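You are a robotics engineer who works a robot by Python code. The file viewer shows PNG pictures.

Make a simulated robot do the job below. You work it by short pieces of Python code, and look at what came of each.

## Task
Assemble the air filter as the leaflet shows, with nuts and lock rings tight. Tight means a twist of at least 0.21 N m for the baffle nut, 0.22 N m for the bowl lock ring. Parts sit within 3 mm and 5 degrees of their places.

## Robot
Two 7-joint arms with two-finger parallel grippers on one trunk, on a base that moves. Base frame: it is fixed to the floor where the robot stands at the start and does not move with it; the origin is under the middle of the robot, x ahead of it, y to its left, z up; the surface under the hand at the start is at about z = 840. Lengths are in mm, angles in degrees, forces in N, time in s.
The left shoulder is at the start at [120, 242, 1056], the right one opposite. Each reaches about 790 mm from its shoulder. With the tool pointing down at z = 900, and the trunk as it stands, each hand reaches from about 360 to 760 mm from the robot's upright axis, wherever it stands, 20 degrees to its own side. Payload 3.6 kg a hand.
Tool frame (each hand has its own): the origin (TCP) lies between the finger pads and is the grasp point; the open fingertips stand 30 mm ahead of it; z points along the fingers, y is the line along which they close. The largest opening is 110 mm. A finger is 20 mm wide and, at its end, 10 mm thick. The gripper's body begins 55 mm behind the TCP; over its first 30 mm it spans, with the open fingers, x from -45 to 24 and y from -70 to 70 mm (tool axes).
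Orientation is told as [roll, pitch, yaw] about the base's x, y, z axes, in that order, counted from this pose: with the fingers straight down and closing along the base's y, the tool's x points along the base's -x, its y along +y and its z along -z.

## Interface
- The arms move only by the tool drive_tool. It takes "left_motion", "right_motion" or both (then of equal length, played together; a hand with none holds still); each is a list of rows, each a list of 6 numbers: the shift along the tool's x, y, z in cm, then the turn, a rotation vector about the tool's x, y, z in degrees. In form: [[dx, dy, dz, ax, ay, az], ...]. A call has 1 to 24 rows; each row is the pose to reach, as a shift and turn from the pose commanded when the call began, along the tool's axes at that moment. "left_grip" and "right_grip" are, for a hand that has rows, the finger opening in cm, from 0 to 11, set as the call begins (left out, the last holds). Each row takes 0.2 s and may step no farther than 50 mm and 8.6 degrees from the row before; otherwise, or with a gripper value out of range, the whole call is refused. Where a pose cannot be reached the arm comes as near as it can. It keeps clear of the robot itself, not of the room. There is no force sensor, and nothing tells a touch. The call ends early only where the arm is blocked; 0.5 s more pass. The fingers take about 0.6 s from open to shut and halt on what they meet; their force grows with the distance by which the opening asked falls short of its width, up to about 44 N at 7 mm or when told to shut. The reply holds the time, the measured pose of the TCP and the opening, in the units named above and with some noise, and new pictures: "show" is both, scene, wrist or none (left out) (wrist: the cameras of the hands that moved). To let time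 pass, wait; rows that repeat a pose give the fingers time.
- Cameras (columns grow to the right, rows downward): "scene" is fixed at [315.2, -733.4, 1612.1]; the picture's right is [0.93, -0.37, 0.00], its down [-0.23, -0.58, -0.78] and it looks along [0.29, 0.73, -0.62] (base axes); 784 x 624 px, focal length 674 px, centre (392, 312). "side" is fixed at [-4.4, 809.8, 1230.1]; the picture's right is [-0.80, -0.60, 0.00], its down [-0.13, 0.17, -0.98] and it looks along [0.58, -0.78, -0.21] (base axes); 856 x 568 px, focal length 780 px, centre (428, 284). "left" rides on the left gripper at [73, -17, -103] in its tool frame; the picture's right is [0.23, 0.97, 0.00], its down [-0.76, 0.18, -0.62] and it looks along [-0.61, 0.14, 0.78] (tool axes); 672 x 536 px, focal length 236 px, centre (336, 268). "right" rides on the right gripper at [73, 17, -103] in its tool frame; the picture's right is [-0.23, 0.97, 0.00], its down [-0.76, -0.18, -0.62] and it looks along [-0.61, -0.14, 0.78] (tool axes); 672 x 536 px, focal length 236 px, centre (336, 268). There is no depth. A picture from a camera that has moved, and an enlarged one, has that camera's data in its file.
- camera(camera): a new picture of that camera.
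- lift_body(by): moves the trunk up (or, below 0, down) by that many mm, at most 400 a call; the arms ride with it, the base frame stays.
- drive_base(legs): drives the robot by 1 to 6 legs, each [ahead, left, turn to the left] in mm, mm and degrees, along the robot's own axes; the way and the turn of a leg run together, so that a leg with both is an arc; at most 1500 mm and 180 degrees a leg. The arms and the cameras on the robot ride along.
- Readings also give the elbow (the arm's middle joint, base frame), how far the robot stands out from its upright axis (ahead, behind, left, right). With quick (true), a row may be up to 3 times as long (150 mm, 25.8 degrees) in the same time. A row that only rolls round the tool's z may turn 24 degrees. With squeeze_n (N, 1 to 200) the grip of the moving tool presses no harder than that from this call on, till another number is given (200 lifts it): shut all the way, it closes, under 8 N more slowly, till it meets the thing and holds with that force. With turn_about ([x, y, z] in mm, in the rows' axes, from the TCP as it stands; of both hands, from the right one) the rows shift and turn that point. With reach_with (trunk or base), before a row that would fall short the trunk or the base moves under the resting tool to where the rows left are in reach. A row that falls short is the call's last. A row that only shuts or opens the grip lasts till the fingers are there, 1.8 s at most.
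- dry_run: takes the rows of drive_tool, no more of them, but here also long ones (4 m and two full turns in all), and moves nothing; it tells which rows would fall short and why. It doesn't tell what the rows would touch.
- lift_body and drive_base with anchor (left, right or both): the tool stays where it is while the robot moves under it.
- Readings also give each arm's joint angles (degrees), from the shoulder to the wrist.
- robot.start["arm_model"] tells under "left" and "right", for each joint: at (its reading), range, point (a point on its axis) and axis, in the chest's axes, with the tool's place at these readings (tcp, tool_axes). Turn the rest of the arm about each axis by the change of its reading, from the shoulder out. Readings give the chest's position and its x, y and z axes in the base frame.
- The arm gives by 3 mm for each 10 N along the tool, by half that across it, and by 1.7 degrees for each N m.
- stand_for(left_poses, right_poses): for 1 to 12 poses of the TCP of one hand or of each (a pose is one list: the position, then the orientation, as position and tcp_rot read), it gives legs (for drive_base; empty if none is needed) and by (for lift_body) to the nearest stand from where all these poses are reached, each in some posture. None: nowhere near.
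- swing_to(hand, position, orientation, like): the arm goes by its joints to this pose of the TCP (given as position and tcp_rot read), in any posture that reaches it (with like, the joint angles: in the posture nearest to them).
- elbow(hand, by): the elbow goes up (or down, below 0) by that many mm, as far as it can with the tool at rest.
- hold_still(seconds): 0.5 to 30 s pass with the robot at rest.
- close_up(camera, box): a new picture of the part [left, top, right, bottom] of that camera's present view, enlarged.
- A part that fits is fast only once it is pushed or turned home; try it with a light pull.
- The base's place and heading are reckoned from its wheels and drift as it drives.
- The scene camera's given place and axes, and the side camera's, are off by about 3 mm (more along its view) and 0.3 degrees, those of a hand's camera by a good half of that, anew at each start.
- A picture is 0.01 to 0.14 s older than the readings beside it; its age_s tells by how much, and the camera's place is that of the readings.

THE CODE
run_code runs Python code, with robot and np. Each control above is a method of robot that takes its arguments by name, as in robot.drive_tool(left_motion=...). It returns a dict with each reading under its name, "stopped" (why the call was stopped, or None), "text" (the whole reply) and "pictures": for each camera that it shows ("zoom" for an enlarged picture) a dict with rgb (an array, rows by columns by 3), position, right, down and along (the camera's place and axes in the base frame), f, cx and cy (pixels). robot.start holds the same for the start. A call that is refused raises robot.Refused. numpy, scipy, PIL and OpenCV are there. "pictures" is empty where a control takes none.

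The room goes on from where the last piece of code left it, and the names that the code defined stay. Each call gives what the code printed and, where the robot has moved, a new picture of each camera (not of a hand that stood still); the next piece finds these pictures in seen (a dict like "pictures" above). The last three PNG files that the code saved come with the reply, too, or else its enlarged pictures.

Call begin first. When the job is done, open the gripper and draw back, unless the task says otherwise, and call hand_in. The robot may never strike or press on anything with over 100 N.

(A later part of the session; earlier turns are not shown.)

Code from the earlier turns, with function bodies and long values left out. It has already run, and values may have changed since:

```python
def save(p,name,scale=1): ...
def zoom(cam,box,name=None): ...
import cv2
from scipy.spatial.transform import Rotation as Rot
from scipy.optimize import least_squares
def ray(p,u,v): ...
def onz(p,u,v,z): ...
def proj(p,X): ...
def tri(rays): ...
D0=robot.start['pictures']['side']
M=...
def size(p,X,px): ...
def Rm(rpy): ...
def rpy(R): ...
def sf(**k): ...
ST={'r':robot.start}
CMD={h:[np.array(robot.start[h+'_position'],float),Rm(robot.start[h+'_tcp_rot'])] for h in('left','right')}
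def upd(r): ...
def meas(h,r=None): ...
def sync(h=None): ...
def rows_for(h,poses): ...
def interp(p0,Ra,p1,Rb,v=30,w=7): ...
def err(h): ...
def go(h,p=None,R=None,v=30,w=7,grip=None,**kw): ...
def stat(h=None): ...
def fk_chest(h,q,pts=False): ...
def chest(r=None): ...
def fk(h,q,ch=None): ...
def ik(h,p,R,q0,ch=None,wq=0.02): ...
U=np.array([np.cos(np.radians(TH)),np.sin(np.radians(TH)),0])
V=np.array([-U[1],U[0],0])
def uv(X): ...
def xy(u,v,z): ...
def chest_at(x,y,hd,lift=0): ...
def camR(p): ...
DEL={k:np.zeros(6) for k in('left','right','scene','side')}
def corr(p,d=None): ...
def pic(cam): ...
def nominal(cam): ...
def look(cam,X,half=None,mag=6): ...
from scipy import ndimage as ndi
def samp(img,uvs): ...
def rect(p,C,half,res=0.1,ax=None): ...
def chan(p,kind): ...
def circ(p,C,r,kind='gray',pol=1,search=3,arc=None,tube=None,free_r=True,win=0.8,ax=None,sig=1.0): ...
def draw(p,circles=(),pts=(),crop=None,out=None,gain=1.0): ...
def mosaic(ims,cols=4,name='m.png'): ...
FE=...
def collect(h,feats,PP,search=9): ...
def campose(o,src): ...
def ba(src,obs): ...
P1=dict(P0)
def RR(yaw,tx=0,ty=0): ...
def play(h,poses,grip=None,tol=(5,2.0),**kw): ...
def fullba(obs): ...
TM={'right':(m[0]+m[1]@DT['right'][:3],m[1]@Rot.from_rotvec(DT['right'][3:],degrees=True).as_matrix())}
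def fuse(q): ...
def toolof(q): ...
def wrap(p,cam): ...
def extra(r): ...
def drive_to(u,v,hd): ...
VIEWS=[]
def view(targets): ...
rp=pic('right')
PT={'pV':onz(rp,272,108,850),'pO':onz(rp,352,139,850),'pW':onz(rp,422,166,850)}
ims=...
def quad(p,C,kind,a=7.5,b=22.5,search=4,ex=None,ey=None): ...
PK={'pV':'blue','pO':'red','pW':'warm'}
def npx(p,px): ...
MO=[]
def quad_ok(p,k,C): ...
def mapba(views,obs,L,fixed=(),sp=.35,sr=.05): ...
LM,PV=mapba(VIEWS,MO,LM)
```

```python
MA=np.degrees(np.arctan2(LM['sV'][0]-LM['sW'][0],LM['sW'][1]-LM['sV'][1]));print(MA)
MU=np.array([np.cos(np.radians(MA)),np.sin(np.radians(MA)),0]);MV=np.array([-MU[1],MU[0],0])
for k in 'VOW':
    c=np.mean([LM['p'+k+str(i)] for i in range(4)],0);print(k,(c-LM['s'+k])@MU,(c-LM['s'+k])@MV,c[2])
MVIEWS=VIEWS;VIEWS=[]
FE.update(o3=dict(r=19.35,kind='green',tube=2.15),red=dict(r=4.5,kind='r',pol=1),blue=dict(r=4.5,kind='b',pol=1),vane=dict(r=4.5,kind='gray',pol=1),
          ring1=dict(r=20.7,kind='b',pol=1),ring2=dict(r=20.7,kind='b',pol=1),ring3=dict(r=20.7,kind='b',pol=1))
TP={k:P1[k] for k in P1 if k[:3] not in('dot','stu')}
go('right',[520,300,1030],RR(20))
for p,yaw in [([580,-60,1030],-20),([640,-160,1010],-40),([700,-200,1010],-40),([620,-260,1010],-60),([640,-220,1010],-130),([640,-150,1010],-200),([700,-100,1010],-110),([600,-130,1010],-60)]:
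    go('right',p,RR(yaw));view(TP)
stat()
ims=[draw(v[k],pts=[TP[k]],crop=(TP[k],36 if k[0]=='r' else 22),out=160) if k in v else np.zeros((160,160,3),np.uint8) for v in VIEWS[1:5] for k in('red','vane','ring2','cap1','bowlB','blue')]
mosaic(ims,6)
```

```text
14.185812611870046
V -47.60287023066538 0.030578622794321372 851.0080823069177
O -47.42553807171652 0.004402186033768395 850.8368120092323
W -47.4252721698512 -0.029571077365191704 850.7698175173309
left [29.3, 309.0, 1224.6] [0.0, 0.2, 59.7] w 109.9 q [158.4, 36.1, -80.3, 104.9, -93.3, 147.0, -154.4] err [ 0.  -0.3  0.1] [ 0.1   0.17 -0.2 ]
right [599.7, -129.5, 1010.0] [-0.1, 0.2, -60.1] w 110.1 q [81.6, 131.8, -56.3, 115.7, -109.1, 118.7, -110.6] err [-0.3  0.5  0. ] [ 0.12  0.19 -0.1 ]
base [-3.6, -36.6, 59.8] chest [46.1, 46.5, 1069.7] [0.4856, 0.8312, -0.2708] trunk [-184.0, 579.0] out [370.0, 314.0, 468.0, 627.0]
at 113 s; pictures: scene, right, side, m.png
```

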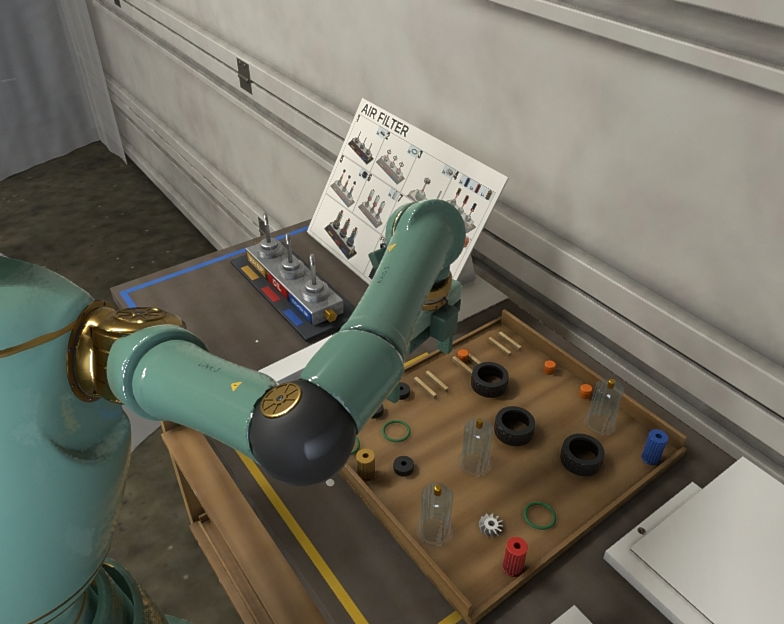

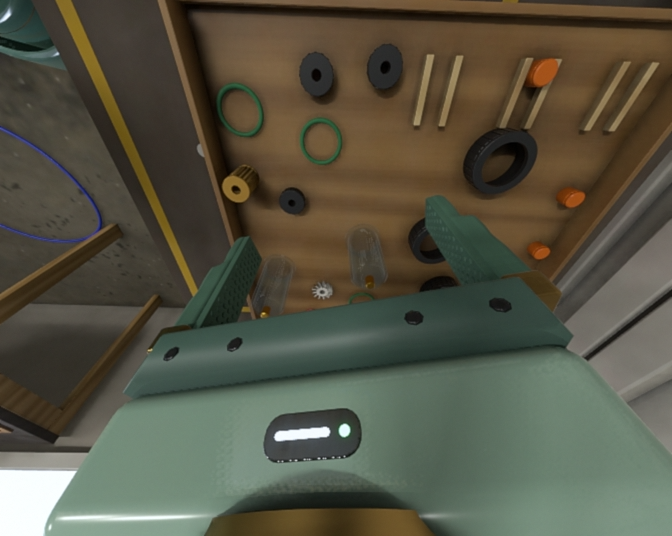

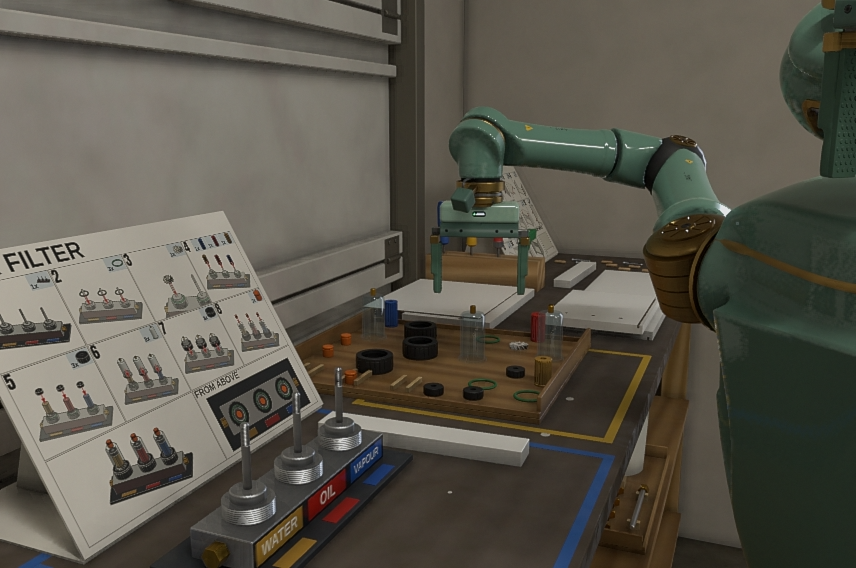

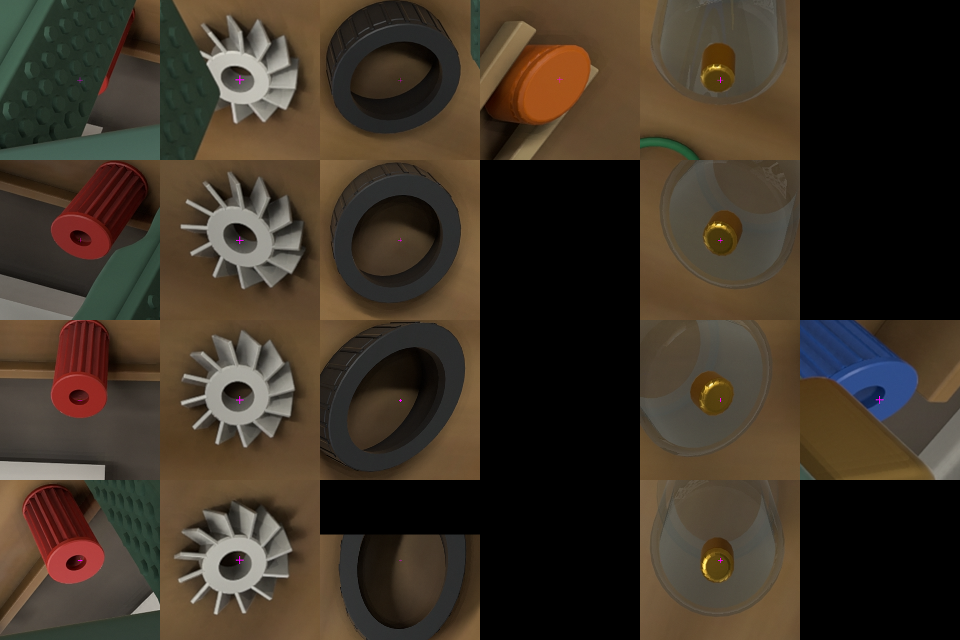

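```python
for k in('bowlA','bowlB','bowlC'): FE[k]=dict(r=3.5,kind='gray',pol=0,win=.35)
for k in('ring1','ring2','ring3'): FE[k]['pol']=0
TVIEWS=VIEWS;TO=[];RS={}
for v in TVIEWS:
    d={}
    for k,p in v.items():
        if k not in FE: continue
        o=circ(p,TP[k],search=4 if k[:4]!='bowl' else 3.5,**FE[k])
        if o['n']>.7 and abs(o['r']/FE[k]['r']-1)<.08: d[k]=npx(p,o['px']);RS.setdefault(k,[]).append(round(float(o['r']),2))
    TO.append(d)
print(RS)
good={k:TP[k] for k in RS if len(RS[k])>=3}
TO=[{k:n for k,n in d.items() if k in good} for d in TO]
TL,PV=mapba(TVIEWS,TO,good)
for k in TL: print(k,TL[k],TL[k]-TP[k])
```

```text
{'nut1': [4.29, 4.32, 4.29, 4.23, 4.27, 4.32], 'nut2': [4.3, 4.27, 4.21, 4.25, 4.31], 'nut3': [4.29, 4.31, 4.31, 4.3, 4.26, 4.26, 4.23, 4.29], 'yel': [4.49, 4.53, 4.42, 4.43, 4.49], 'o1': [19.07, 19.09, 19.09, 19.12, 19.05, 19.07], 'o2': [19.07, 19.09, 19.11, 19.08], 'o3': [19.1, 19.18, 19.11, 19.1, 19.15], 'bowlB': [3.76, 3.7, 3.55, 3.59, 3.75], 'ring1': [20.43, 20.52, 20.47, 20.56, 20.48], 'vane': [4.48, 4.48, 4.47, 4.48, 4.53, 4.46], 'ring2': [20.54, 20.48, 20.47, 20.58, 20.49], 'red': [4.48, 4.48, 4.48, 4.54], 'bowlA': [3.49], 'bowlC': [3.5], 'ring3': [20.5], 'blue': [4.48]}
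median res 0.007336203580926792 outliers [((5, 'bowlB'), 0.85)] pose res [0.4  0.19 0.34 0.03 0.03 0.03]
nut1 [615.27 -37.17 860.01] [ 0.15 -0.35 -0.71]
nut2 [562.15 -58.18 860.02] [-0.03 -0.39 -0.71]
nut3 [ 562.26 -174.61  860.01] [-0.09 -0.76 -0.71]
yel [ 510.12 -163.88  888.05] [-0.22 -0.69 -0.58]
o1 [ 578.42 -107.66  850.05] [-0.04 -0.56 -0.75]
o2 [ 499.97 -104.2   850.14] [-0.27 -0.51 -0.67]
o3 [ 698.88 -312.81  850.14] [-0.98  0.71  0.32]
bowlB [ 659.4  -203.31  937.64] [-0.63 -0.11  0.17]
ring1 [753.9 -71.6 872.9] [-0.02 -2.23 -1.26]
vane [ 631.33 -303.32  856.02] [-0.74  0.43  0.13]
ring2 [ 741.08 -171.71  872.89] [-0.21 -2.05 -1.  ]
red [ 628.5  -364.19  895.99] [-0.78  0.86 -0.03]
at 113 s; pictures: none, as the robot has not moved
```

```python
for k in 'VOW':
    for i,(su,sv) in enumerate([(1,1),(-1,1),(-1,-1),(1,-1)]):
        c=LM['s'+k]-47.45*MU;c[2]=850.8;LM['p'+k+str(i)]=c+su*7.5*MU+sv*25*MV
    PT['p'+k]=c.copy()
FE['o1']['r']=FE['o2']['r']=FE['o3']['r']=19.1
for k in('nut1','nut2','nut3'): FE[k]['r']=4.3
for k in('yel','red','blue','vane'): FE[k]['r']=4.5
for k in('ring1','ring2','ring3'): FE[k]['r']=20.5
go('right',[480,60,1080],RR(-10));upd(robot.hold_still(seconds=.5))
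def pnp(cam,ob):
    n=nominal(cam)
    def f(d):
        q=corr(n,d);R=camR(q);return np.concatenate([(lambda c:c[:2]-nn*c[2])(R.T@(X-q['position'])) for k,X,nn in ob])
    s=least_squares(lambda d:np.r_[f(d),d/np.array([4]*3+[.4]*3)*.1],DEL[cam],loss='soft_l1',f_scale=.15)
    print(cam,s.x,{k:round(float(np.linalg.norm(e)),2) for (k,_,_),e in zip(ob,f(s.x).reshape(-1,2))});return s.x
# rough start from the hand-picked points
for cam,idx in(('scene',0),('side',1)):
    ob=[(k,{**TL,'studV':LM['sV']}[k],npx(M[k][idx][0],M[k][idx][1:])) for k in M if k in TL or k=='studV']
    if cam=='side': ob+=[('sW',LM['sW'],npx(D0,(245,423))),('sO',LM['sO'],npx(D0,(296.5,394)))]
    DEL[cam]=pnp(cam,ob)
def calfixed(cam,feats):
    ob=[]
    for k in feats:
        if k in PK:
            p=look(cam,PT[k]);cs,q=quad(p,PT[k],PK[k],b=25,search=3,ex=MU,ey=MV)
            if q>.5: ob+=[(k+str(i),LM[k+str(i)],npx(p,cs[i])) for i in range(4)]
        elif k[0]=='s':
            p=look(cam,LM[k]);o=circ(p,LM[k],3,pol=0,search=1.5,win=.5,free_r=False)
            if o['n']>.5: ob.append((k,LM[k],npx(p,o['px'])))
        else:
            p=look(cam,TL[k]);f=dict(FE[k]);o=circ(p,TL[k],search=2,**f)
            if o['n']>.5: ob.append((k,TL[k],npx(p,o['px'])))
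    DEL[cam]=pnp(cam,ob)
for cam in('scene','side'): calfixed(cam,['pV','pO','pW','sV','sO','sW']+[k for k in TL if k!='bowlB'])
ls=look('side',LM['sW']-[0,0,45]);save(ls,'z1.png')
lb=look('side',TL['bowlB']-[0,0,45]);save(lb,'z2.png')
```

```text
scene [ 1.03 -4.52  3.55  0.03  0.21 -0.08] {'nut1': 0.03, 'nut2': 0.12, 'nut3': 0.07, 'yel': 0.29, 'red': 0.14, 'vane': 0.17, 'o1': 0.09, 'o2': 0.18, 'o3': 0.66, 'bowlB': 0.74, 'ring1': 2.25, 'ring2': 2.33, 'studV': 1.28}
side [-0.62 -0.33 -2.5   0.09  0.08 -0.  ] {'nut1': 0.43, 'nut2': 0.18, 'nut3': 0.15, 'yel': 0.25, 'red': 0.77, 'vane': 0.29, 'o1': 0.09, 'o2': 1.0, 'o3': 0.18, 'bowlB': 0.03, 'ring1': 0.23, 'ring2': 0.09, 'studV': 0.32, 'sW': 0.14, 'sO': 1.41}
scene [-0.55 -2.47  4.43  0.14  0.28 -0.17] {'sV': 0.65, 'nut1': 0.05, 'nut2': 0.05, 'nut3': 0.03, 'yel': 0.01, 'o1': 0.08, 'o2': 0.55, 'o3': 0.14, 'ring1': 0.04, 'vane': 0.04, 'ring2': 0.04, 'red': 0.12}
side [-2.46  0.96  2.08  0.13  0.17  0.  ] {'pV0': 0.1, 'pV1': 0.35, 'pV2': 0.44, 'pV3': 0.4, 'pO0': 0.2, 'pO1': 0.13, 'pO2': 0.3, 'pO3': 0.13, 'pW0': 0.31, 'pW1': 0.21, 'pW2': 0.11, 'pW3': 0.14, 'sV': 0.2, 'sW': 0.16, 'nut1': 0.42, 'nut2': 0.47, 'nut3': 0.28, 'yel': 0.39, 'o3': 0.76, 'ring1': 0.1, 'vane': 0.1, 'ring2': 0.03, 'red': 0.1}
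at 115 s; pictures: scene, right, side, z1.png, z2.png
```

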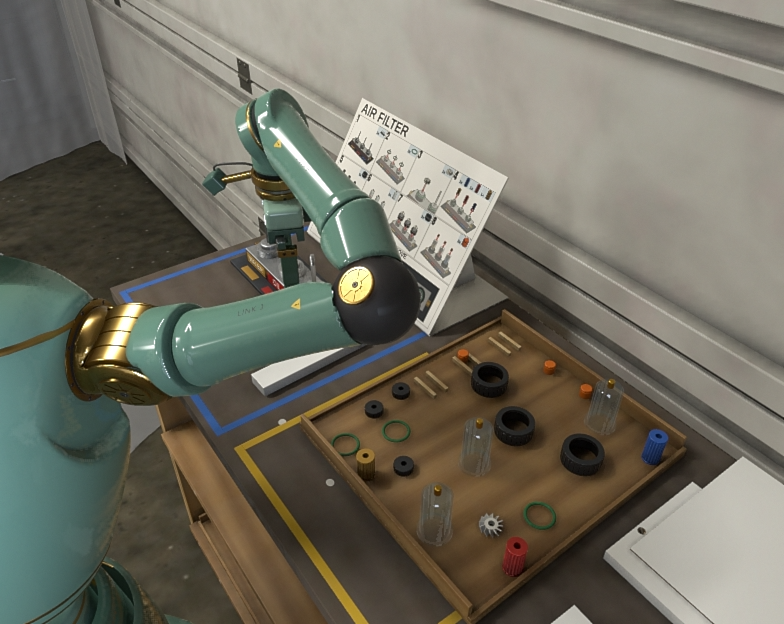

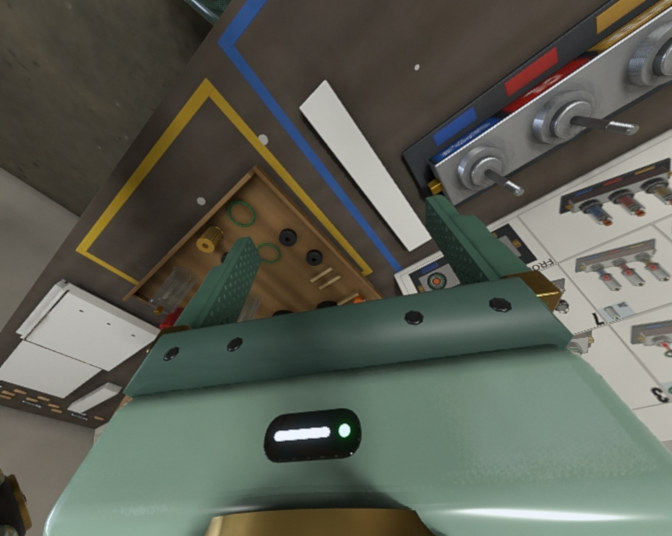

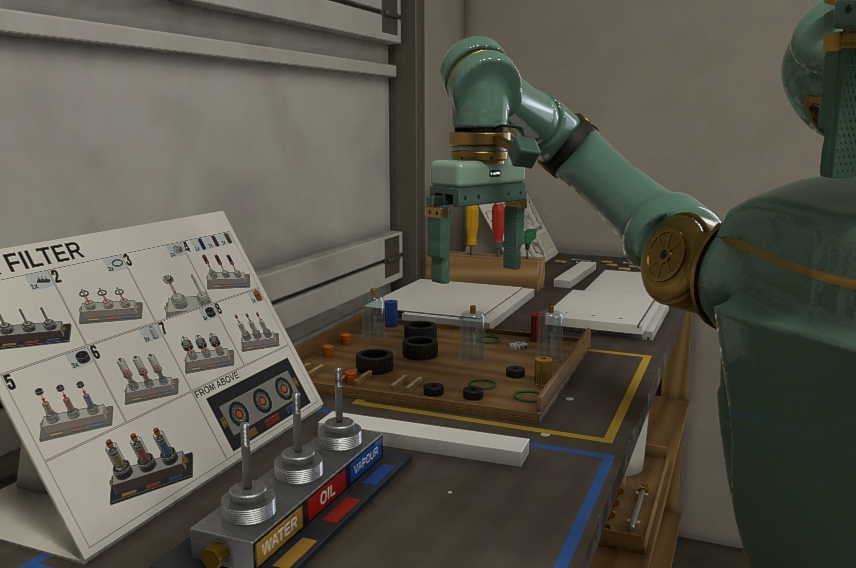

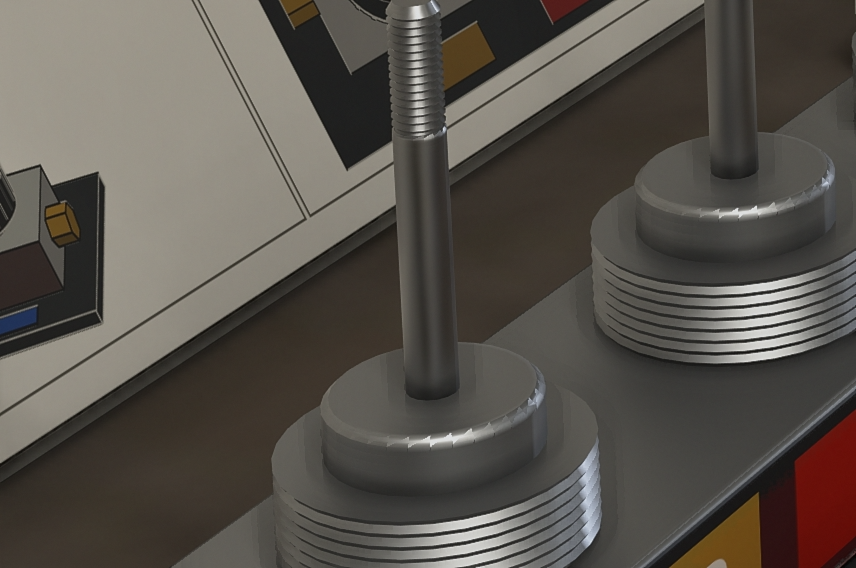

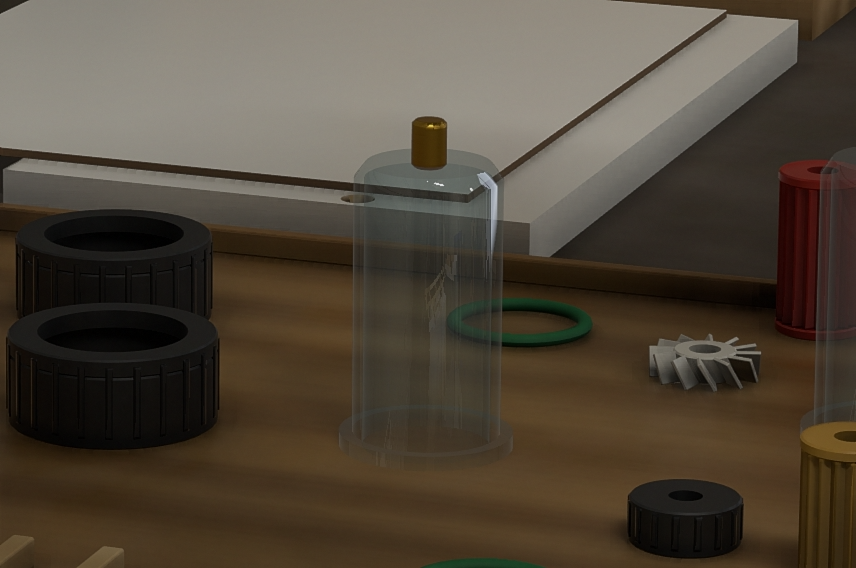

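```python
def zfront(p,C,r,u,v):
    o,d=ray(p,u,v);h=np.array(C)[:2]-o[:2];L=np.linalg.norm(h)-r;return o[2]+d[2]/np.linalg.norm(d[:2])*L
def lat(p,C,u,v):
    o,d=ray(p,u,v);d2=d[:2]/np.linalg.norm(d[:2]);h=np.array(C)[:2]-o[:2];return float(d2[0]*h[1]-d2[1]*h[0])
W_=LM['sW']
print('stud',lat(ls,W_,398,250),lat(ls,W_,451,250),'spigot',lat(ls,W_,322,430),lat(ls,W_,547,430),'thread',lat(ls,W_,272,470),lat(ls,W_,599,460))
print('stud base z',zfront(ls,W_,4,432,399),'spigot base',zfront(ls,W_,16.7,434,493),'shoulder',zfront(ls,W_,24,437,523),'thread bottom',zfront(ls,LM['sO'],24,737,364),'stud thread end',zfront(ls,W_,4,420,140))
B_=TL['bowlB']
print('nipple',lat(lb,B_,412,145),lat(lb,B_,447,145),'bowl',lat(lb,B_,353,300),lat(lb,B_,503,300),'flange',lat(lb,B_,339,440),lat(lb,B_,514,440))
print('nip base',zfront(lb,B_,4.7,429,169),'flange',zfront(lb,B_,23,426,467),zfront(lb,B_,23,426,454))
G_=TL['ring2'];print('ring',lat(lb,G_,7,380),lat(lb,G_,220,380),zfront(lb,G_,29,112,448),zfront(lb,G_,-20.5,113,315),zfront(lb,G_,-20.5,113,337))
print('nut',lat(lb,TL['nut3'],627,520),lat(lb,TL['nut3'],744,520),'vane',lat(lb,TL['vane'],649,360),lat(lb,TL['vane'],761,360))
for k in('cap1','cap2','cap3','bowlA','bowlC','ring3','blue'):
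    X,e=tri([ray(wrap(q[0],'scene' if i==0 else 'side'),*q[1:]) for i,q in enumerate(M[k])]);print(k,X,np.round(e,1));TL[k]=X
sc1=look('scene',TL['cap1']-[0,0,8]);sc2=look('scene',TL['ring1']-[0,0,8]);sd1=look('side',TL['cap1']-[0,0,8])
mosaic([draw(sc1,crop=(TL['cap1']-[0,0,8],30),out=400),draw(sd1,crop=(TL['cap1']-[0,0,8],30),out=400),draw(TVIEWS[2]['ring2'],crop=(TL['ring2'],36),out=400,gain=3)])
```

```text
stud -4.08005570031338 3.5587265296525175 spigot -16.40551340018851 16.298024907527008 thread -23.894910955975263 23.770412133208765
stud base z 904.4476569472145 spigot base 895.794705118705 shoulder 894.7706918230951 thread bottom 881.0521609528009 stud thread end 945.6237930873854
nipple -4.728412648395761 4.542842170307949 bowl -19.985151054641733 20.02572107391768 flange -23.394777607744913 23.583570261994737
nip base 925.4715958811526 flange 848.9470965177347 852.5322559990291
ring -28.922901616688478 29.289739136272033 848.7103289540385 871.5270907637004 865.1958325765052
nut -14.842330466483475 14.42477812620723 vane -15.581927254163134 15.783173431759678
cap1 [741.14  -2.73 864.57] [0.1 0.1]
cap2 [859.9  -78.99 864.41] [0.1 0.1]
cap3 [ 883.23 -147.47  864.29] [0.3 0.3]
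bowlA [ 561.52 -280.59  937.13] [0.2 0.2]
bowlC [ 869.61 -205.96  936.79] [0.5 0.5]
ring3 [ 802.26 -252.07  873.86] [1.2 1.2]
blue [ 898.02 -286.69  897.79] [2. 2.]
at 115 s; pictures: m.png
```

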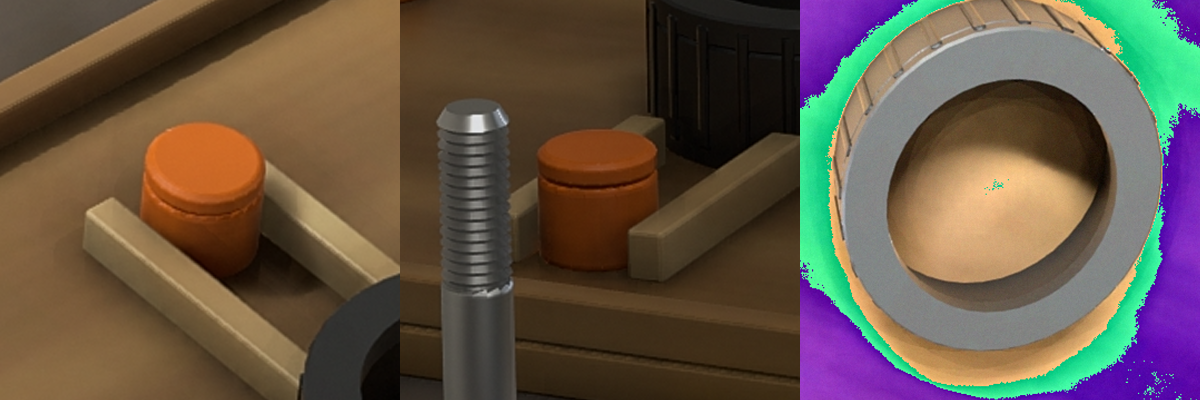

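```python
def draw(p,circles=(),pts=(),crop=None,out=None,gain=1.0):
    im=np.clip(p['rgb'].astype(float)*gain,0,255).astype(np.uint8).copy();cols=[(255,0,255),(0,255,255),(255,255,0),(0,255,0),(255,80,80)];A=np.array([[1.,0,0],[0,1,0]])
    if crop is not None:
        X,hf=crop;u,v=proj(p,X);d=(np.array(X)-p['position'])@p['along'];k=hf*p['f']/d;n=out or 260
        A=np.array([[n/2/k,0,n/2-u*n/2/k],[0,n/2/k,n/2-v*n/2/k]]);A2=A.copy();A2[:,2]+=.5*n/2/k-.5
        im=cv2.warpAffine(im,A2,(n,n),flags=cv2.INTER_CUBIC)
    T=lambda X:proj(p,X)@A[:,:2].T+A[:,2]
    for i,c in enumerate(circles):
        th=np.radians(np.arange(0,360,10));X=np.array(c[0])+c[1]*np.c_[np.cos(th),np.sin(th),0*th]
        for u,v in T(X): cv2.circle(im,(int((u-.5)*16),int((v-.5)*16)),14,cols[i%5],-1,cv2.LINE_AA,4)
    for i,X in enumerate(pts):
        u,v=T(X);cv2.drawMarker(im,(int(u),int(v)),cols[i%5],cv2.MARKER_CROSS,9,1)
    return im
def blank(): mosaic([np.zeros((8,8,3),np.uint8)])
def sight(feats,search=2.5):
    ob=[];n=nominal('right');p=None
    for k in feats:
        X=PT[k] if k in PK else LM[k] if k in LM else TL[k];u,v=proj(n,X)
        if not(25<u<650 and 25<v<300) or (X-n['position'])@n['along']<30: continue
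        if k in PK:
            p=look('right',X,half=32);cs,q=quad(p,X,PK[k],b=25,search=3,ex=MU,ey=MV);cw=np.array([onz(p,*c,X[2]) for c in cs])
            if q>.75 and abs((cw[0]-cw[1])@MU-15)<.5 and abs((cw[0]-cw[3])@MV-50)<1: ob+=[(k+str(i),LM[k+str(i)],npx(p,cs[i])) for i in range(4)]
        else:
            f=dict(r=2.98,pol=0,win=.35) if k in LM else FE[k]
            p=look('right',X,half=f['r']+8);o=circ(p,X,search=search,**f)
            if o['n']>.65 and abs(o['r']/f['r']-1)<.05: ob.append((k,X,npx(p,o['px'])))
    return ob,(p or pic('right'))
LOC={}
def loc(feats,verbose=False,search=2.5):
    """tool pose from landmarks, with the readings as a prior"""
    upd(robot.hold_still(seconds=0.5));ob,p=sight(feats,search);p0,Ra=p['position'],camR(p)
    def cam(x): return p0+x[:3],Rot.from_rotvec(x[3:],degrees=True).as_matrix()@Ra
    def res(x):
        q,R=cam(x);return np.array([(lambda c:c[:2]-nn*c[2])(R.T@(X-q)) for k,X,nn in ob]).reshape(-1,2)
    x=np.zeros(6);pr=np.array([.5]*3+[.05]*3)
    if ob:
        x=least_squares(lambda x:np.r_[res(x).ravel()/.15,x/pr],x,loss='soft_l1').x
        def f(x): e=res(x).ravel()/.06;return np.r_[np.sign(e)*np.sqrt(4*np.log1p(e*e/4)),x/pr]
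        x=least_squares(f,x).x
    q,R=cam(x);LOC.update(p=q,R=R,x=x,n=len(ob));m=TM['right'];tR=R@m[1].T;tp=q-tR@m[0]
    if verbose: print(' loc',x,{k:round(float(np.linalg.norm(e)),2) for (k,_,_),e in zip(ob,res(x)) if k[0]!='p' or k[2]=='0'})
    return tp,tR
def relook(X,**k):
    """close-up carrying the pose found by the last loc()"""
    p=look('right',X,**k);R=LOC['R'];p.update(position=LOC['p'],right=R[:,0],down=R[:,1],along=R[:,2]);return p
def servo(p,R,feats,tol=.15,it=4,verbose=True):
    p=np.array(p,float)
    for i in range(it+1):
        tp,tR=loc(feats);e=p-tp;er=Rot.from_matrix(R@tR.T).as_rotvec(degrees=True)
        done=(np.abs(e).max()<tol and np.abs(er).max()<.15) or i==it
        if verbose and (done or i==0): print(' servo',i,e,er,'n',LOC['n'])
        if done: return tp,tR
        if np.linalg.norm(e)>6: raise RuntimeError('servo far off')
        go('right',CMD['right'][0]+e,Rot.from_rotvec(er,degrees=True).as_matrix()@CMD['right'][1])
def rel(d,v=30,**k): return go('right',CMD['right'][0]+np.array(d,float),v=v,**k)
def grip(w,n=None,wait=2):
    kw={} if n is None else dict(squeeze_n=n)
    r=play('right',[tuple(CMD['right'])]*wait,grip=w,**kw);upd(robot.hold_still(seconds=.5));return ST['r']['right_gripper_width']
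TRAY=['o1','o2','o3','nut1','nut2','nut3','yel','red','vane','ring1','ring2']
MAN=['pV','pO','pW','sV','sO','sW']
X=TL['o1']
go('right',[X[0],X[1],1010],RR(-45),grip=56);go('right',[X[0],X[1],890])
tp,tR=servo([X[0],X[1],886],RR(-45),TRAY);loc(TRAY,True);stat('right')
l=relook(X,half=45);s_=look('side',X+[0,0,15]);w=ST['r']['right_gripper_width']/2
cor=[tp+tR@np.array([sx*10,sy*w,30]) for sy in(-1,1) for sx in(-1,1)]
mosaic([draw(l,[(X,19.1)],cor),draw(s_,[],cor)])
```

```text
servo 0 [-3.02 -0.67 -3.07] [ 0.02 -0.03 -0.05] n 5
 servo 4 [-0.01 -0.49 -0.36] [ 0.05 -0.03 -0.05] n 5
 loc [-0.58 -0.43  0.29 -0.01  0.04  0.04] {'o1': 0.03, 'o2': 0.02, 'nut1': 0.01, 'nut2': 0.0, 'yel': 0.04}
right [579.9, -107.0, 886.3] [0.0, 0.0, -45.1] w 55.5 q [94.0, 128.8, -82.9, 127.6, -116.8, 101.2, -107.5] err [3.13 1.16 0.45] [-0.09  0.18  0.1 ]
at 124 s; pictures: scene, right, side, m.png
```

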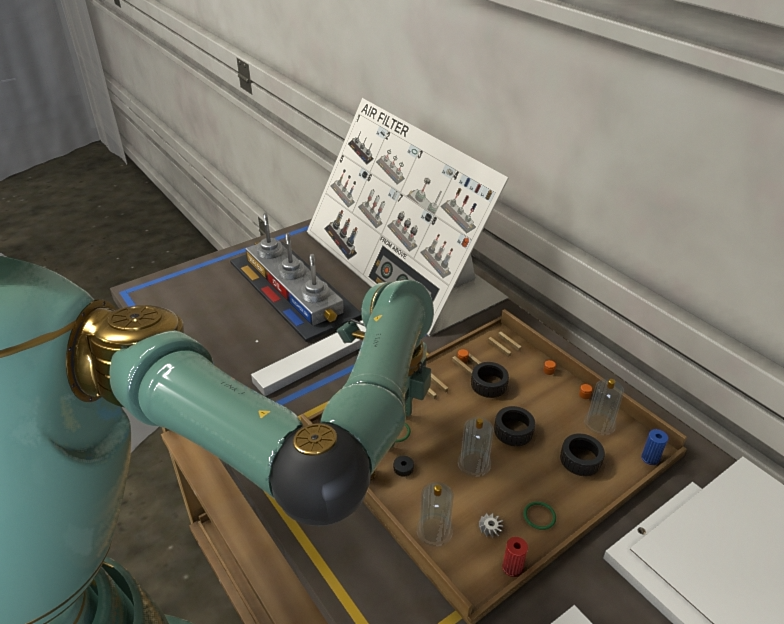

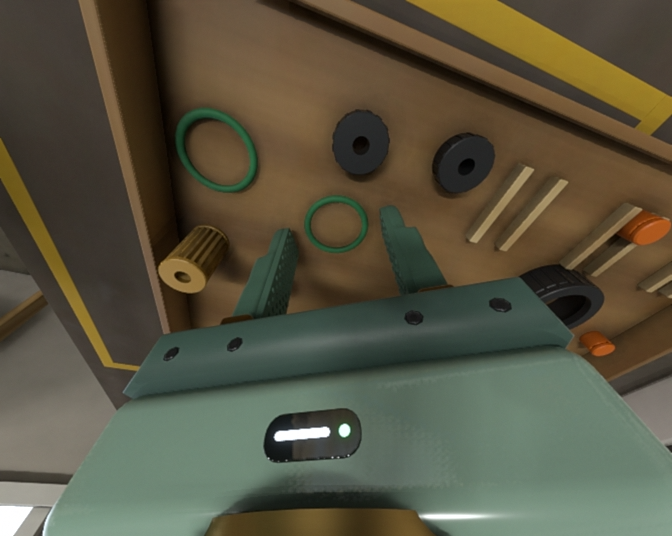

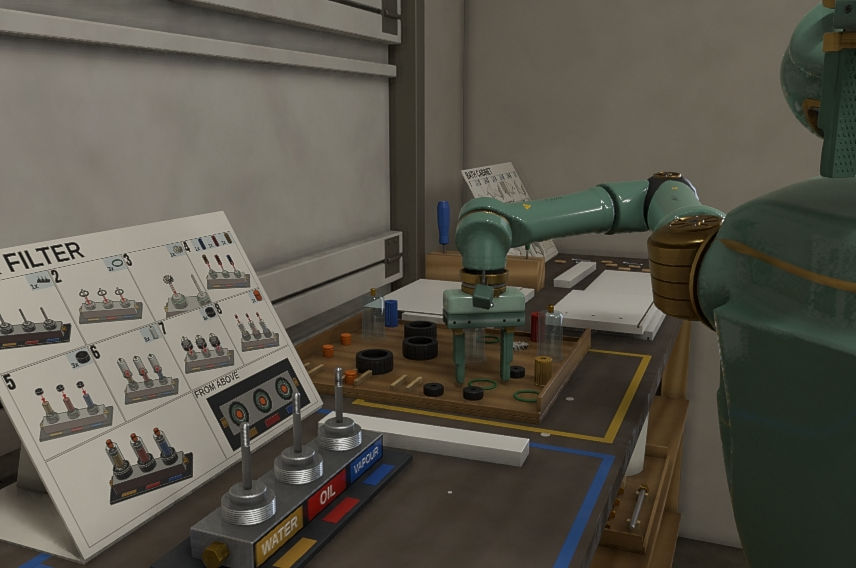

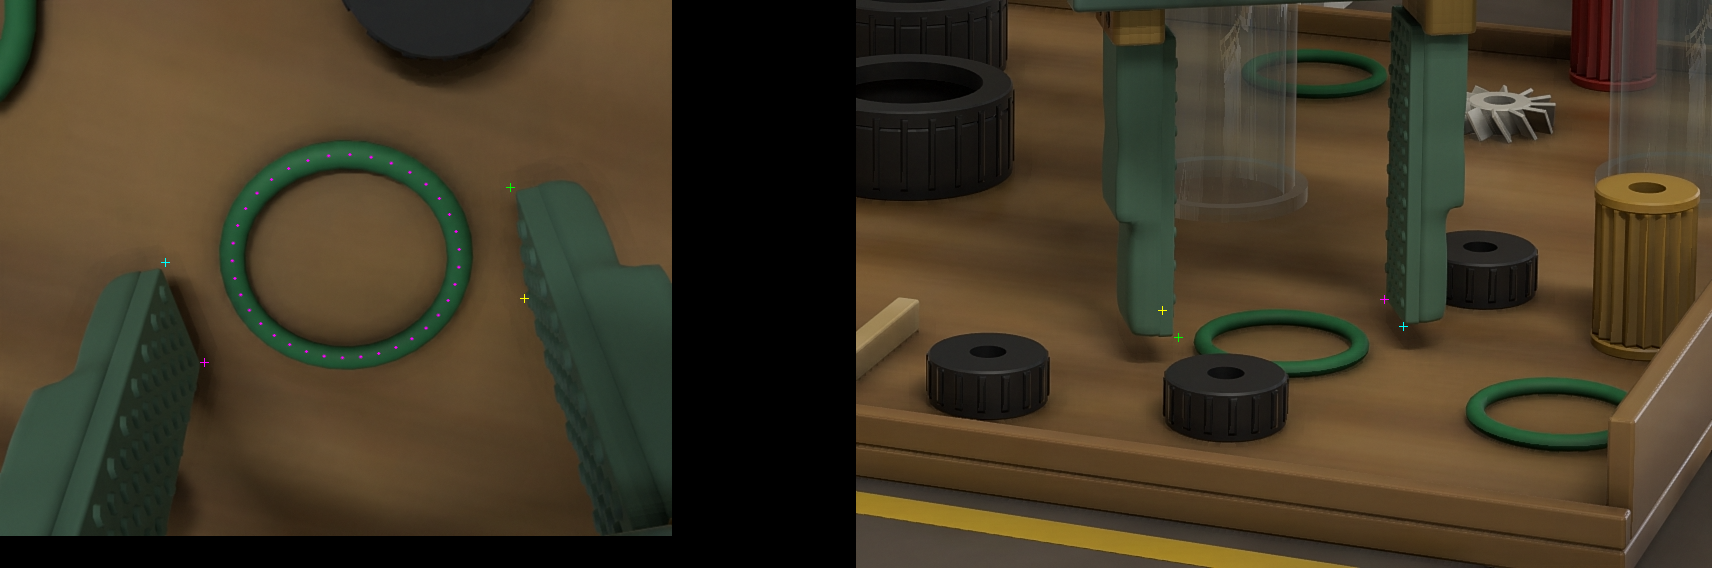

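```python
F3=['o1','nut1','nut2','o2']
t0,_=loc(F3);c0=CMD['right'][0].copy();r0=meas('right')[0]
for d in [(0,0,0),(0,.4,0),(0,.4,0),(0,.4,0),(0,-.4,0),(0,-.4,0),(0,-.4,0),(0,-.4,0),(0,0,.4),(0,0,.4),(0,0,-.4),(0,0,-.4),(0,0,-.4),(.4,0,0),(.4,0,0),(-.4,0,0),(-.4,0,0),(0,0,5),(0,0,-5),(0,0,0)]:
    rel(d);t,_=loc(F3);print(CMD['right'][0]-c0,'vis',t-t0,'read',meas('right')[0]-r0,ST['r']['time_s'])
blank()
```

```text
[0. 0. 0.] vis [ 0.    0.02 -0.  ] read [0. 0. 0.] 124.8
[0.  0.4 0. ] vis [-0.62  0.65 -0.43] read [-1.3  0.2 -0.4] 125.8
[0.  0.8 0. ] vis [-1.3   1.3   0.18] read [-1.9  1.3  0. ] 126.9
[0.  1.2 0. ] vis [-1.27  1.32  0.19] read [-1.9  1.3  0. ] 127.7
[0.  0.8 0. ] vis [-1.27  1.3   0.18] read [-1.9  1.3  0. ] 128.5
[0.  0.4 0. ] vis [-1.37  0.52  0.74] read [-3.6 -0.2  0.4] 129.4
[0. 0. 0.] vis [-1.48 -0.16  0.36] read [-2.2  0.5  0.1] 130.3
[ 0.  -0.4  0. ] vis [-0.74 -0.36  0.74] read [-3.1 -0.9  0.4] 131.5
[ 0.  -0.4  0.4] vis [-0.8  -1.    0.35] read [-2.2 -1.1 -0.4] 132.4
[ 0.  -0.4  0.8] vis [-0.81 -0.98  0.34] read [-2.2 -1.1 -0.4] 133.2
[ 0.  -0.4  0.4] vis [-0.8 -0.5 -0.3] read [-1.5 -0.9  0.5] 134.4
[ 0.  -0.4  0. ] vis [-0.81 -0.54 -0.28] read [-1.6 -0.9  0.5] 135.1
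[ 0.  -0.4 -0.4] vis [-0.5  -0.27 -0.69] read [-1.2 -0.7  0.1] 136.1
[ 0.4 -0.4 -0.4] vis [ 0.66 -0.35 -0.09] read [-0.4 -1.1  0.7] 137.2
[ 0.8 -0.4 -0.4] vis [ 0.66 -0.38 -0.07] read [-0.4 -1.1  0.7] 138.0
[ 0.4 -0.4 -0.4] vis [ 0.66 -0.38 -0.07] read [-0.4 -1.1  0.7] 138.8
[ 0.  -0.4 -0.4] vis [-0.37 -0.75 -0.5 ] read [-1.6 -2.  -0.8] 139.7
[ 0.  -0.4  4.6] vis [-0.09 -0.52  4.05] read [-1.6 -1.6  3.1] 140.7
[ 0.  -0.4 -0.4] vis [-1.04  0.47 -0.13] read [-1.6  1.2 -0.2] 141.8
[ 0.  -0.4 -0.4] vis [-1.06  0.37 -0.14] read [-1.6  1.1 -0.2] 142.6
at 143 s; pictures: scene, side, m.png
```

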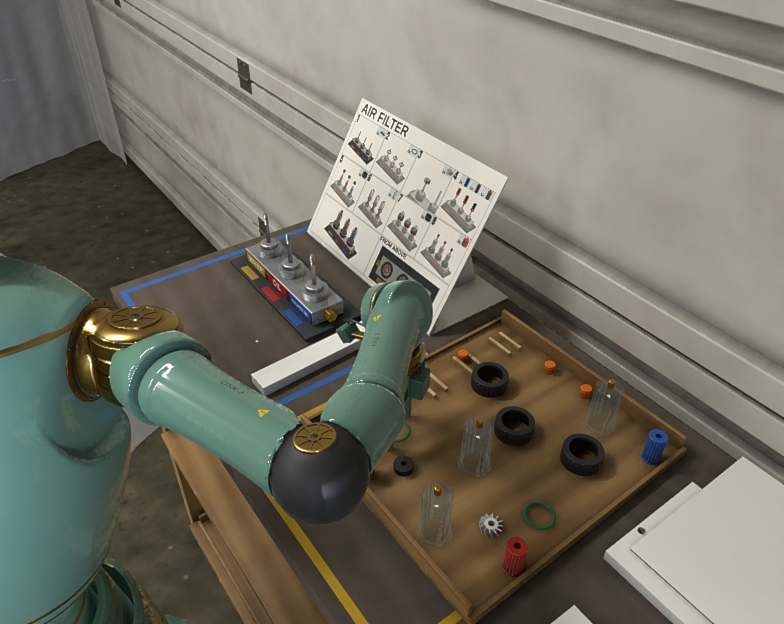

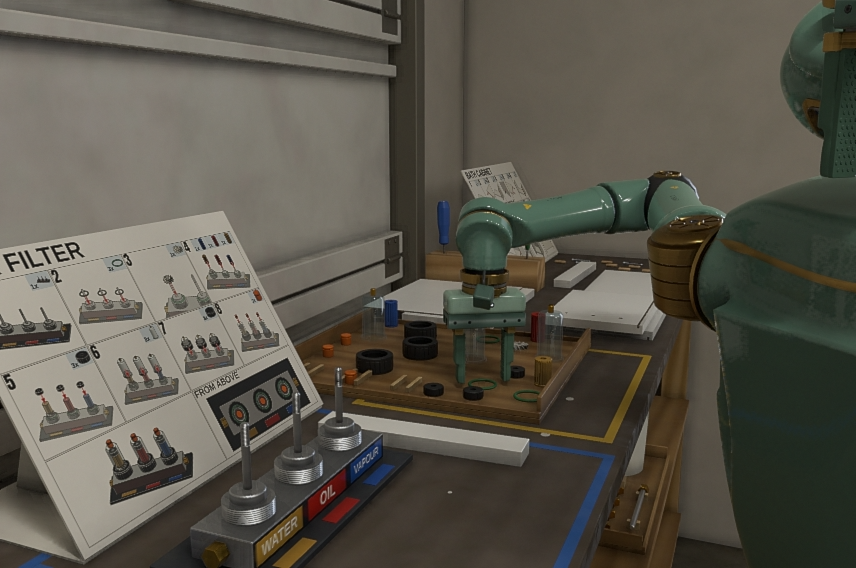

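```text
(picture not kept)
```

```python
def rebase(tp,tR,g,gz=None):
    p,R=CMD['right'];gg=np.array([g,g,g if gz is None else gz]);CMD['right']=[p+gg*(tp-p),Rot.from_rotvec(g*Rot.from_matrix(tR@R.T).as_rotvec()).as_matrix()@R]
def servo(p,R,feats,tol=(.4,.4,.5),it=6,verbose=True,first=1.0,locf=None):
    p=np.array(p,float)
    for i in range(it+1):
        tp,tR=(locf or loc)(feats);e=p-tp;er=Rot.from_matrix(R@tR.T).as_rotvec(degrees=True)
        done=((np.abs(e)<tol).all() and np.abs(er).max()<.3) or i==it
        if verbose and done: print(' servo',i,e,er,'n',LOC['n'])
        if np.linalg.norm(tp-CMD['right'][0])>7: raise RuntimeError('servo far off')
        rebase(tp,tR,first if i==0 else .6)
        if done: return tp,tR
        go('right',p,R)
def travel(p,R=None,**k):
    r=go('right',p,R,**k);rebase(*meas('right'),.6);return r
X=TL['o1']
servo([X[0],X[1],881],RR(-45),F3)
tp,tR=servo([X[0],X[1],878.3],RR(-45),F3,tol=(.6,.6,.35),first=.4)
print('w',grip(30,12,wait=5))
tp,tR=loc(['nut1','nut2','o2']);print(tp)
l=relook(X,half=35);s_=look('side',X+[0,0,15])
rel([0,0,25],v=8)
tp,tR=loc(['nut1','nut2','o2']);l2=relook(tp-[0,0,28],half=35);s2_=look('side',X+[0,0,15]);stat('right')
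mosaic([draw(l,crop=(X,35),out=350),draw(s_,crop=(X,35),out=350),draw(l2,crop=(tp-[0,0,28],35),out=350),draw(s2_,crop=(X+[0,0,25],35),out=350)])
```

```text
servo 3 [-0.31  0.19  0.4 ] [ 0.04 -0.09 -0.04] n 4
 servo 1 [ 0.34 -0.46  0.04] [ 0.07 -0.06 -0.06] n 4
w 41.2
[ 578.51 -107.47  878.19]
right [577.2, -105.5, 905.8] [0.0, -0.3, -44.9] w 41.2 q [92.5, 129.5, -78.3, 127.8, -115.4, 104.0, -109.0] err [-1.02  1.88  2.52] [-0.17 -0.25  0.06]
at 153 s; pictures: scene, right, side, m.png
```

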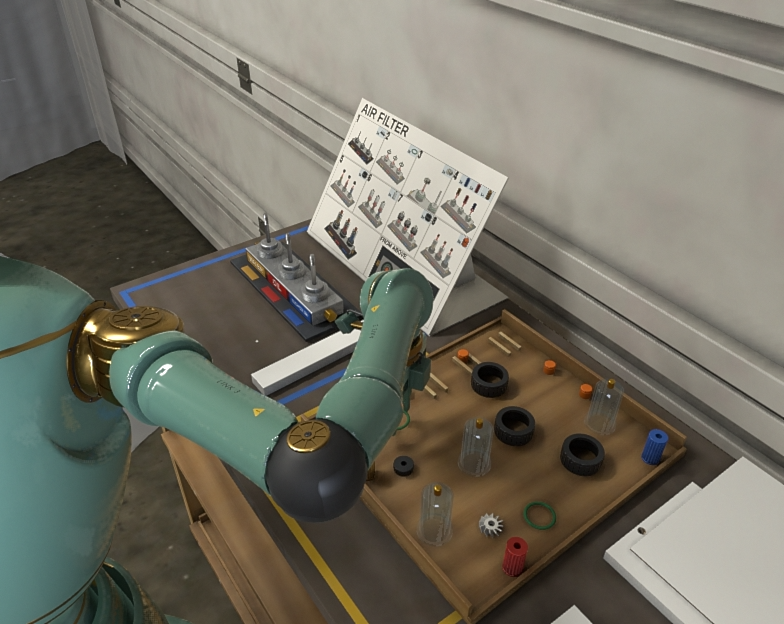

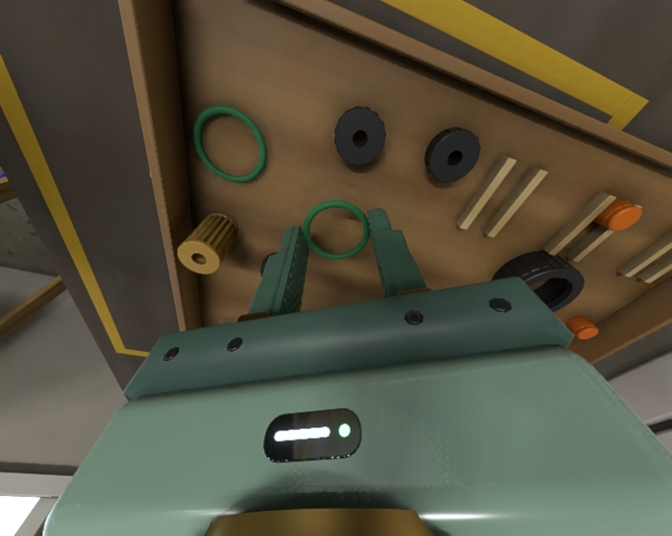

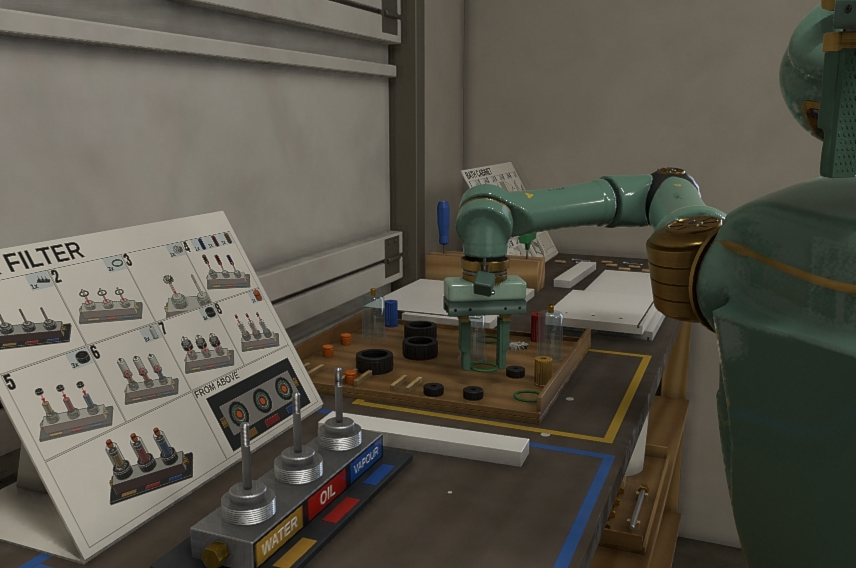

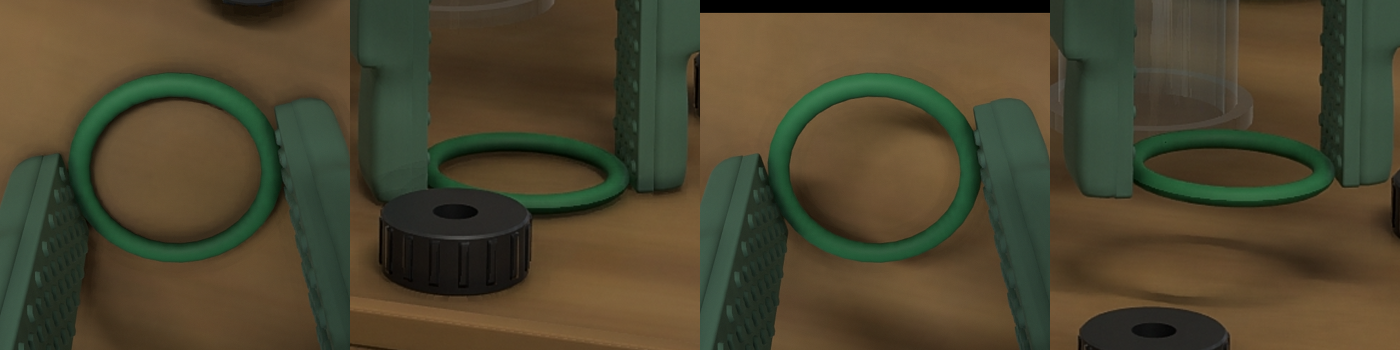

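```python
def toolcam(p):
    m=TM['right'];q=dict(p);q.update(position=m[0],right=m[1][:,0],down=m[1][:,1],along=m[1][:,2]);return q
def tlook(Xt,**k):
    tp,tR=meas('right');return toolcam(look('right',tp+tR@np.array(Xt,float),**k))
def inhand(f,zt,search=3,size=True,show=None):
    p=tlook([0,0,zt],half=max(f['r']+8,20));o=circ(p,[0,0,zt],search=search,**f);C=o['C']
    Cs=p['position']+(C-p['position'])*f['r']/o['r']
    print(' inhand',C,'r %.2f n %.2f'%(o['r'],o['n']),'by size',Cs)
    if show is not None: show.append(draw(p,[(C,o['r'])],crop=(C,max(f['r']+8,20)),out=300))
    return Cs if size else C
YM=MA
STN={k:LM['s'+k]*[1,1,0] for k in 'VOW'}
def tcp_for(k,z,off,R): return STN[k]+[0,0,z]-R@off
ims=[]
off=inhand(FE['o1'],28.2,show=ims)
travel([*CMD['right'][0][:2],1030]);R=RR(YM)
travel(tcp_for('W',1002,off,R),R)
servo(tcp_for('W',985,off,R)+[0,0,17],R,MAN,tol=(1,1,1))
travel(tcp_for('W',912,off,R),v=20)
tp,tR=servo(tcp_for('W',909,off,R),R,MAN);loc(MAN,True)
off=inhand(FE['o1'],28.2)
ims+=[draw(relook(STN['W']+[0,0,905],half=35),[(STN['W']+[0,0,904],15.4)],crop=(STN['W']+[0,0,905],35),out=400),draw(look('side',STN['W']+[0,0,910]),crop=(STN['W']+[0,0,910],40),out=400)]
mosaic(ims);stat('right')
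```

```text
inhand [-0.06 -0.16 28.2 ] r 19.12 n 0.67 by size [ 0.03 -0.14 28.04]
 servo 2 [ 0.66 -0.   -0.84] [-0.05  0.07 -0.18] n 14
 servo 6 [0.94 0.3  0.33] [ 0.09  0.02 -0.18] n 13
 loc [-0.76 -0.09  0.21  0.    0.03 -0.04] {'pV0': 0.06, 'pO0': 0.04, 'pW0': 0.05, 'sW': 0.06}
 inhand [-0.3  -0.15 28.2 ] r 19.25 n 0.62 by size [ 0.28 -0.03 27.18]
right [513.6, 386.4, 936.7] [-0.1, 0.0, 14.4] w 41.2 q [108.4, 34.4, -81.4, 74.9, -134.4, 124.8, -137.7] err [ 0.5   0.78 -0.14] [-0.04 -0.01  0.1 ]
at 170 s; pictures: scene, right, side, m.png
```

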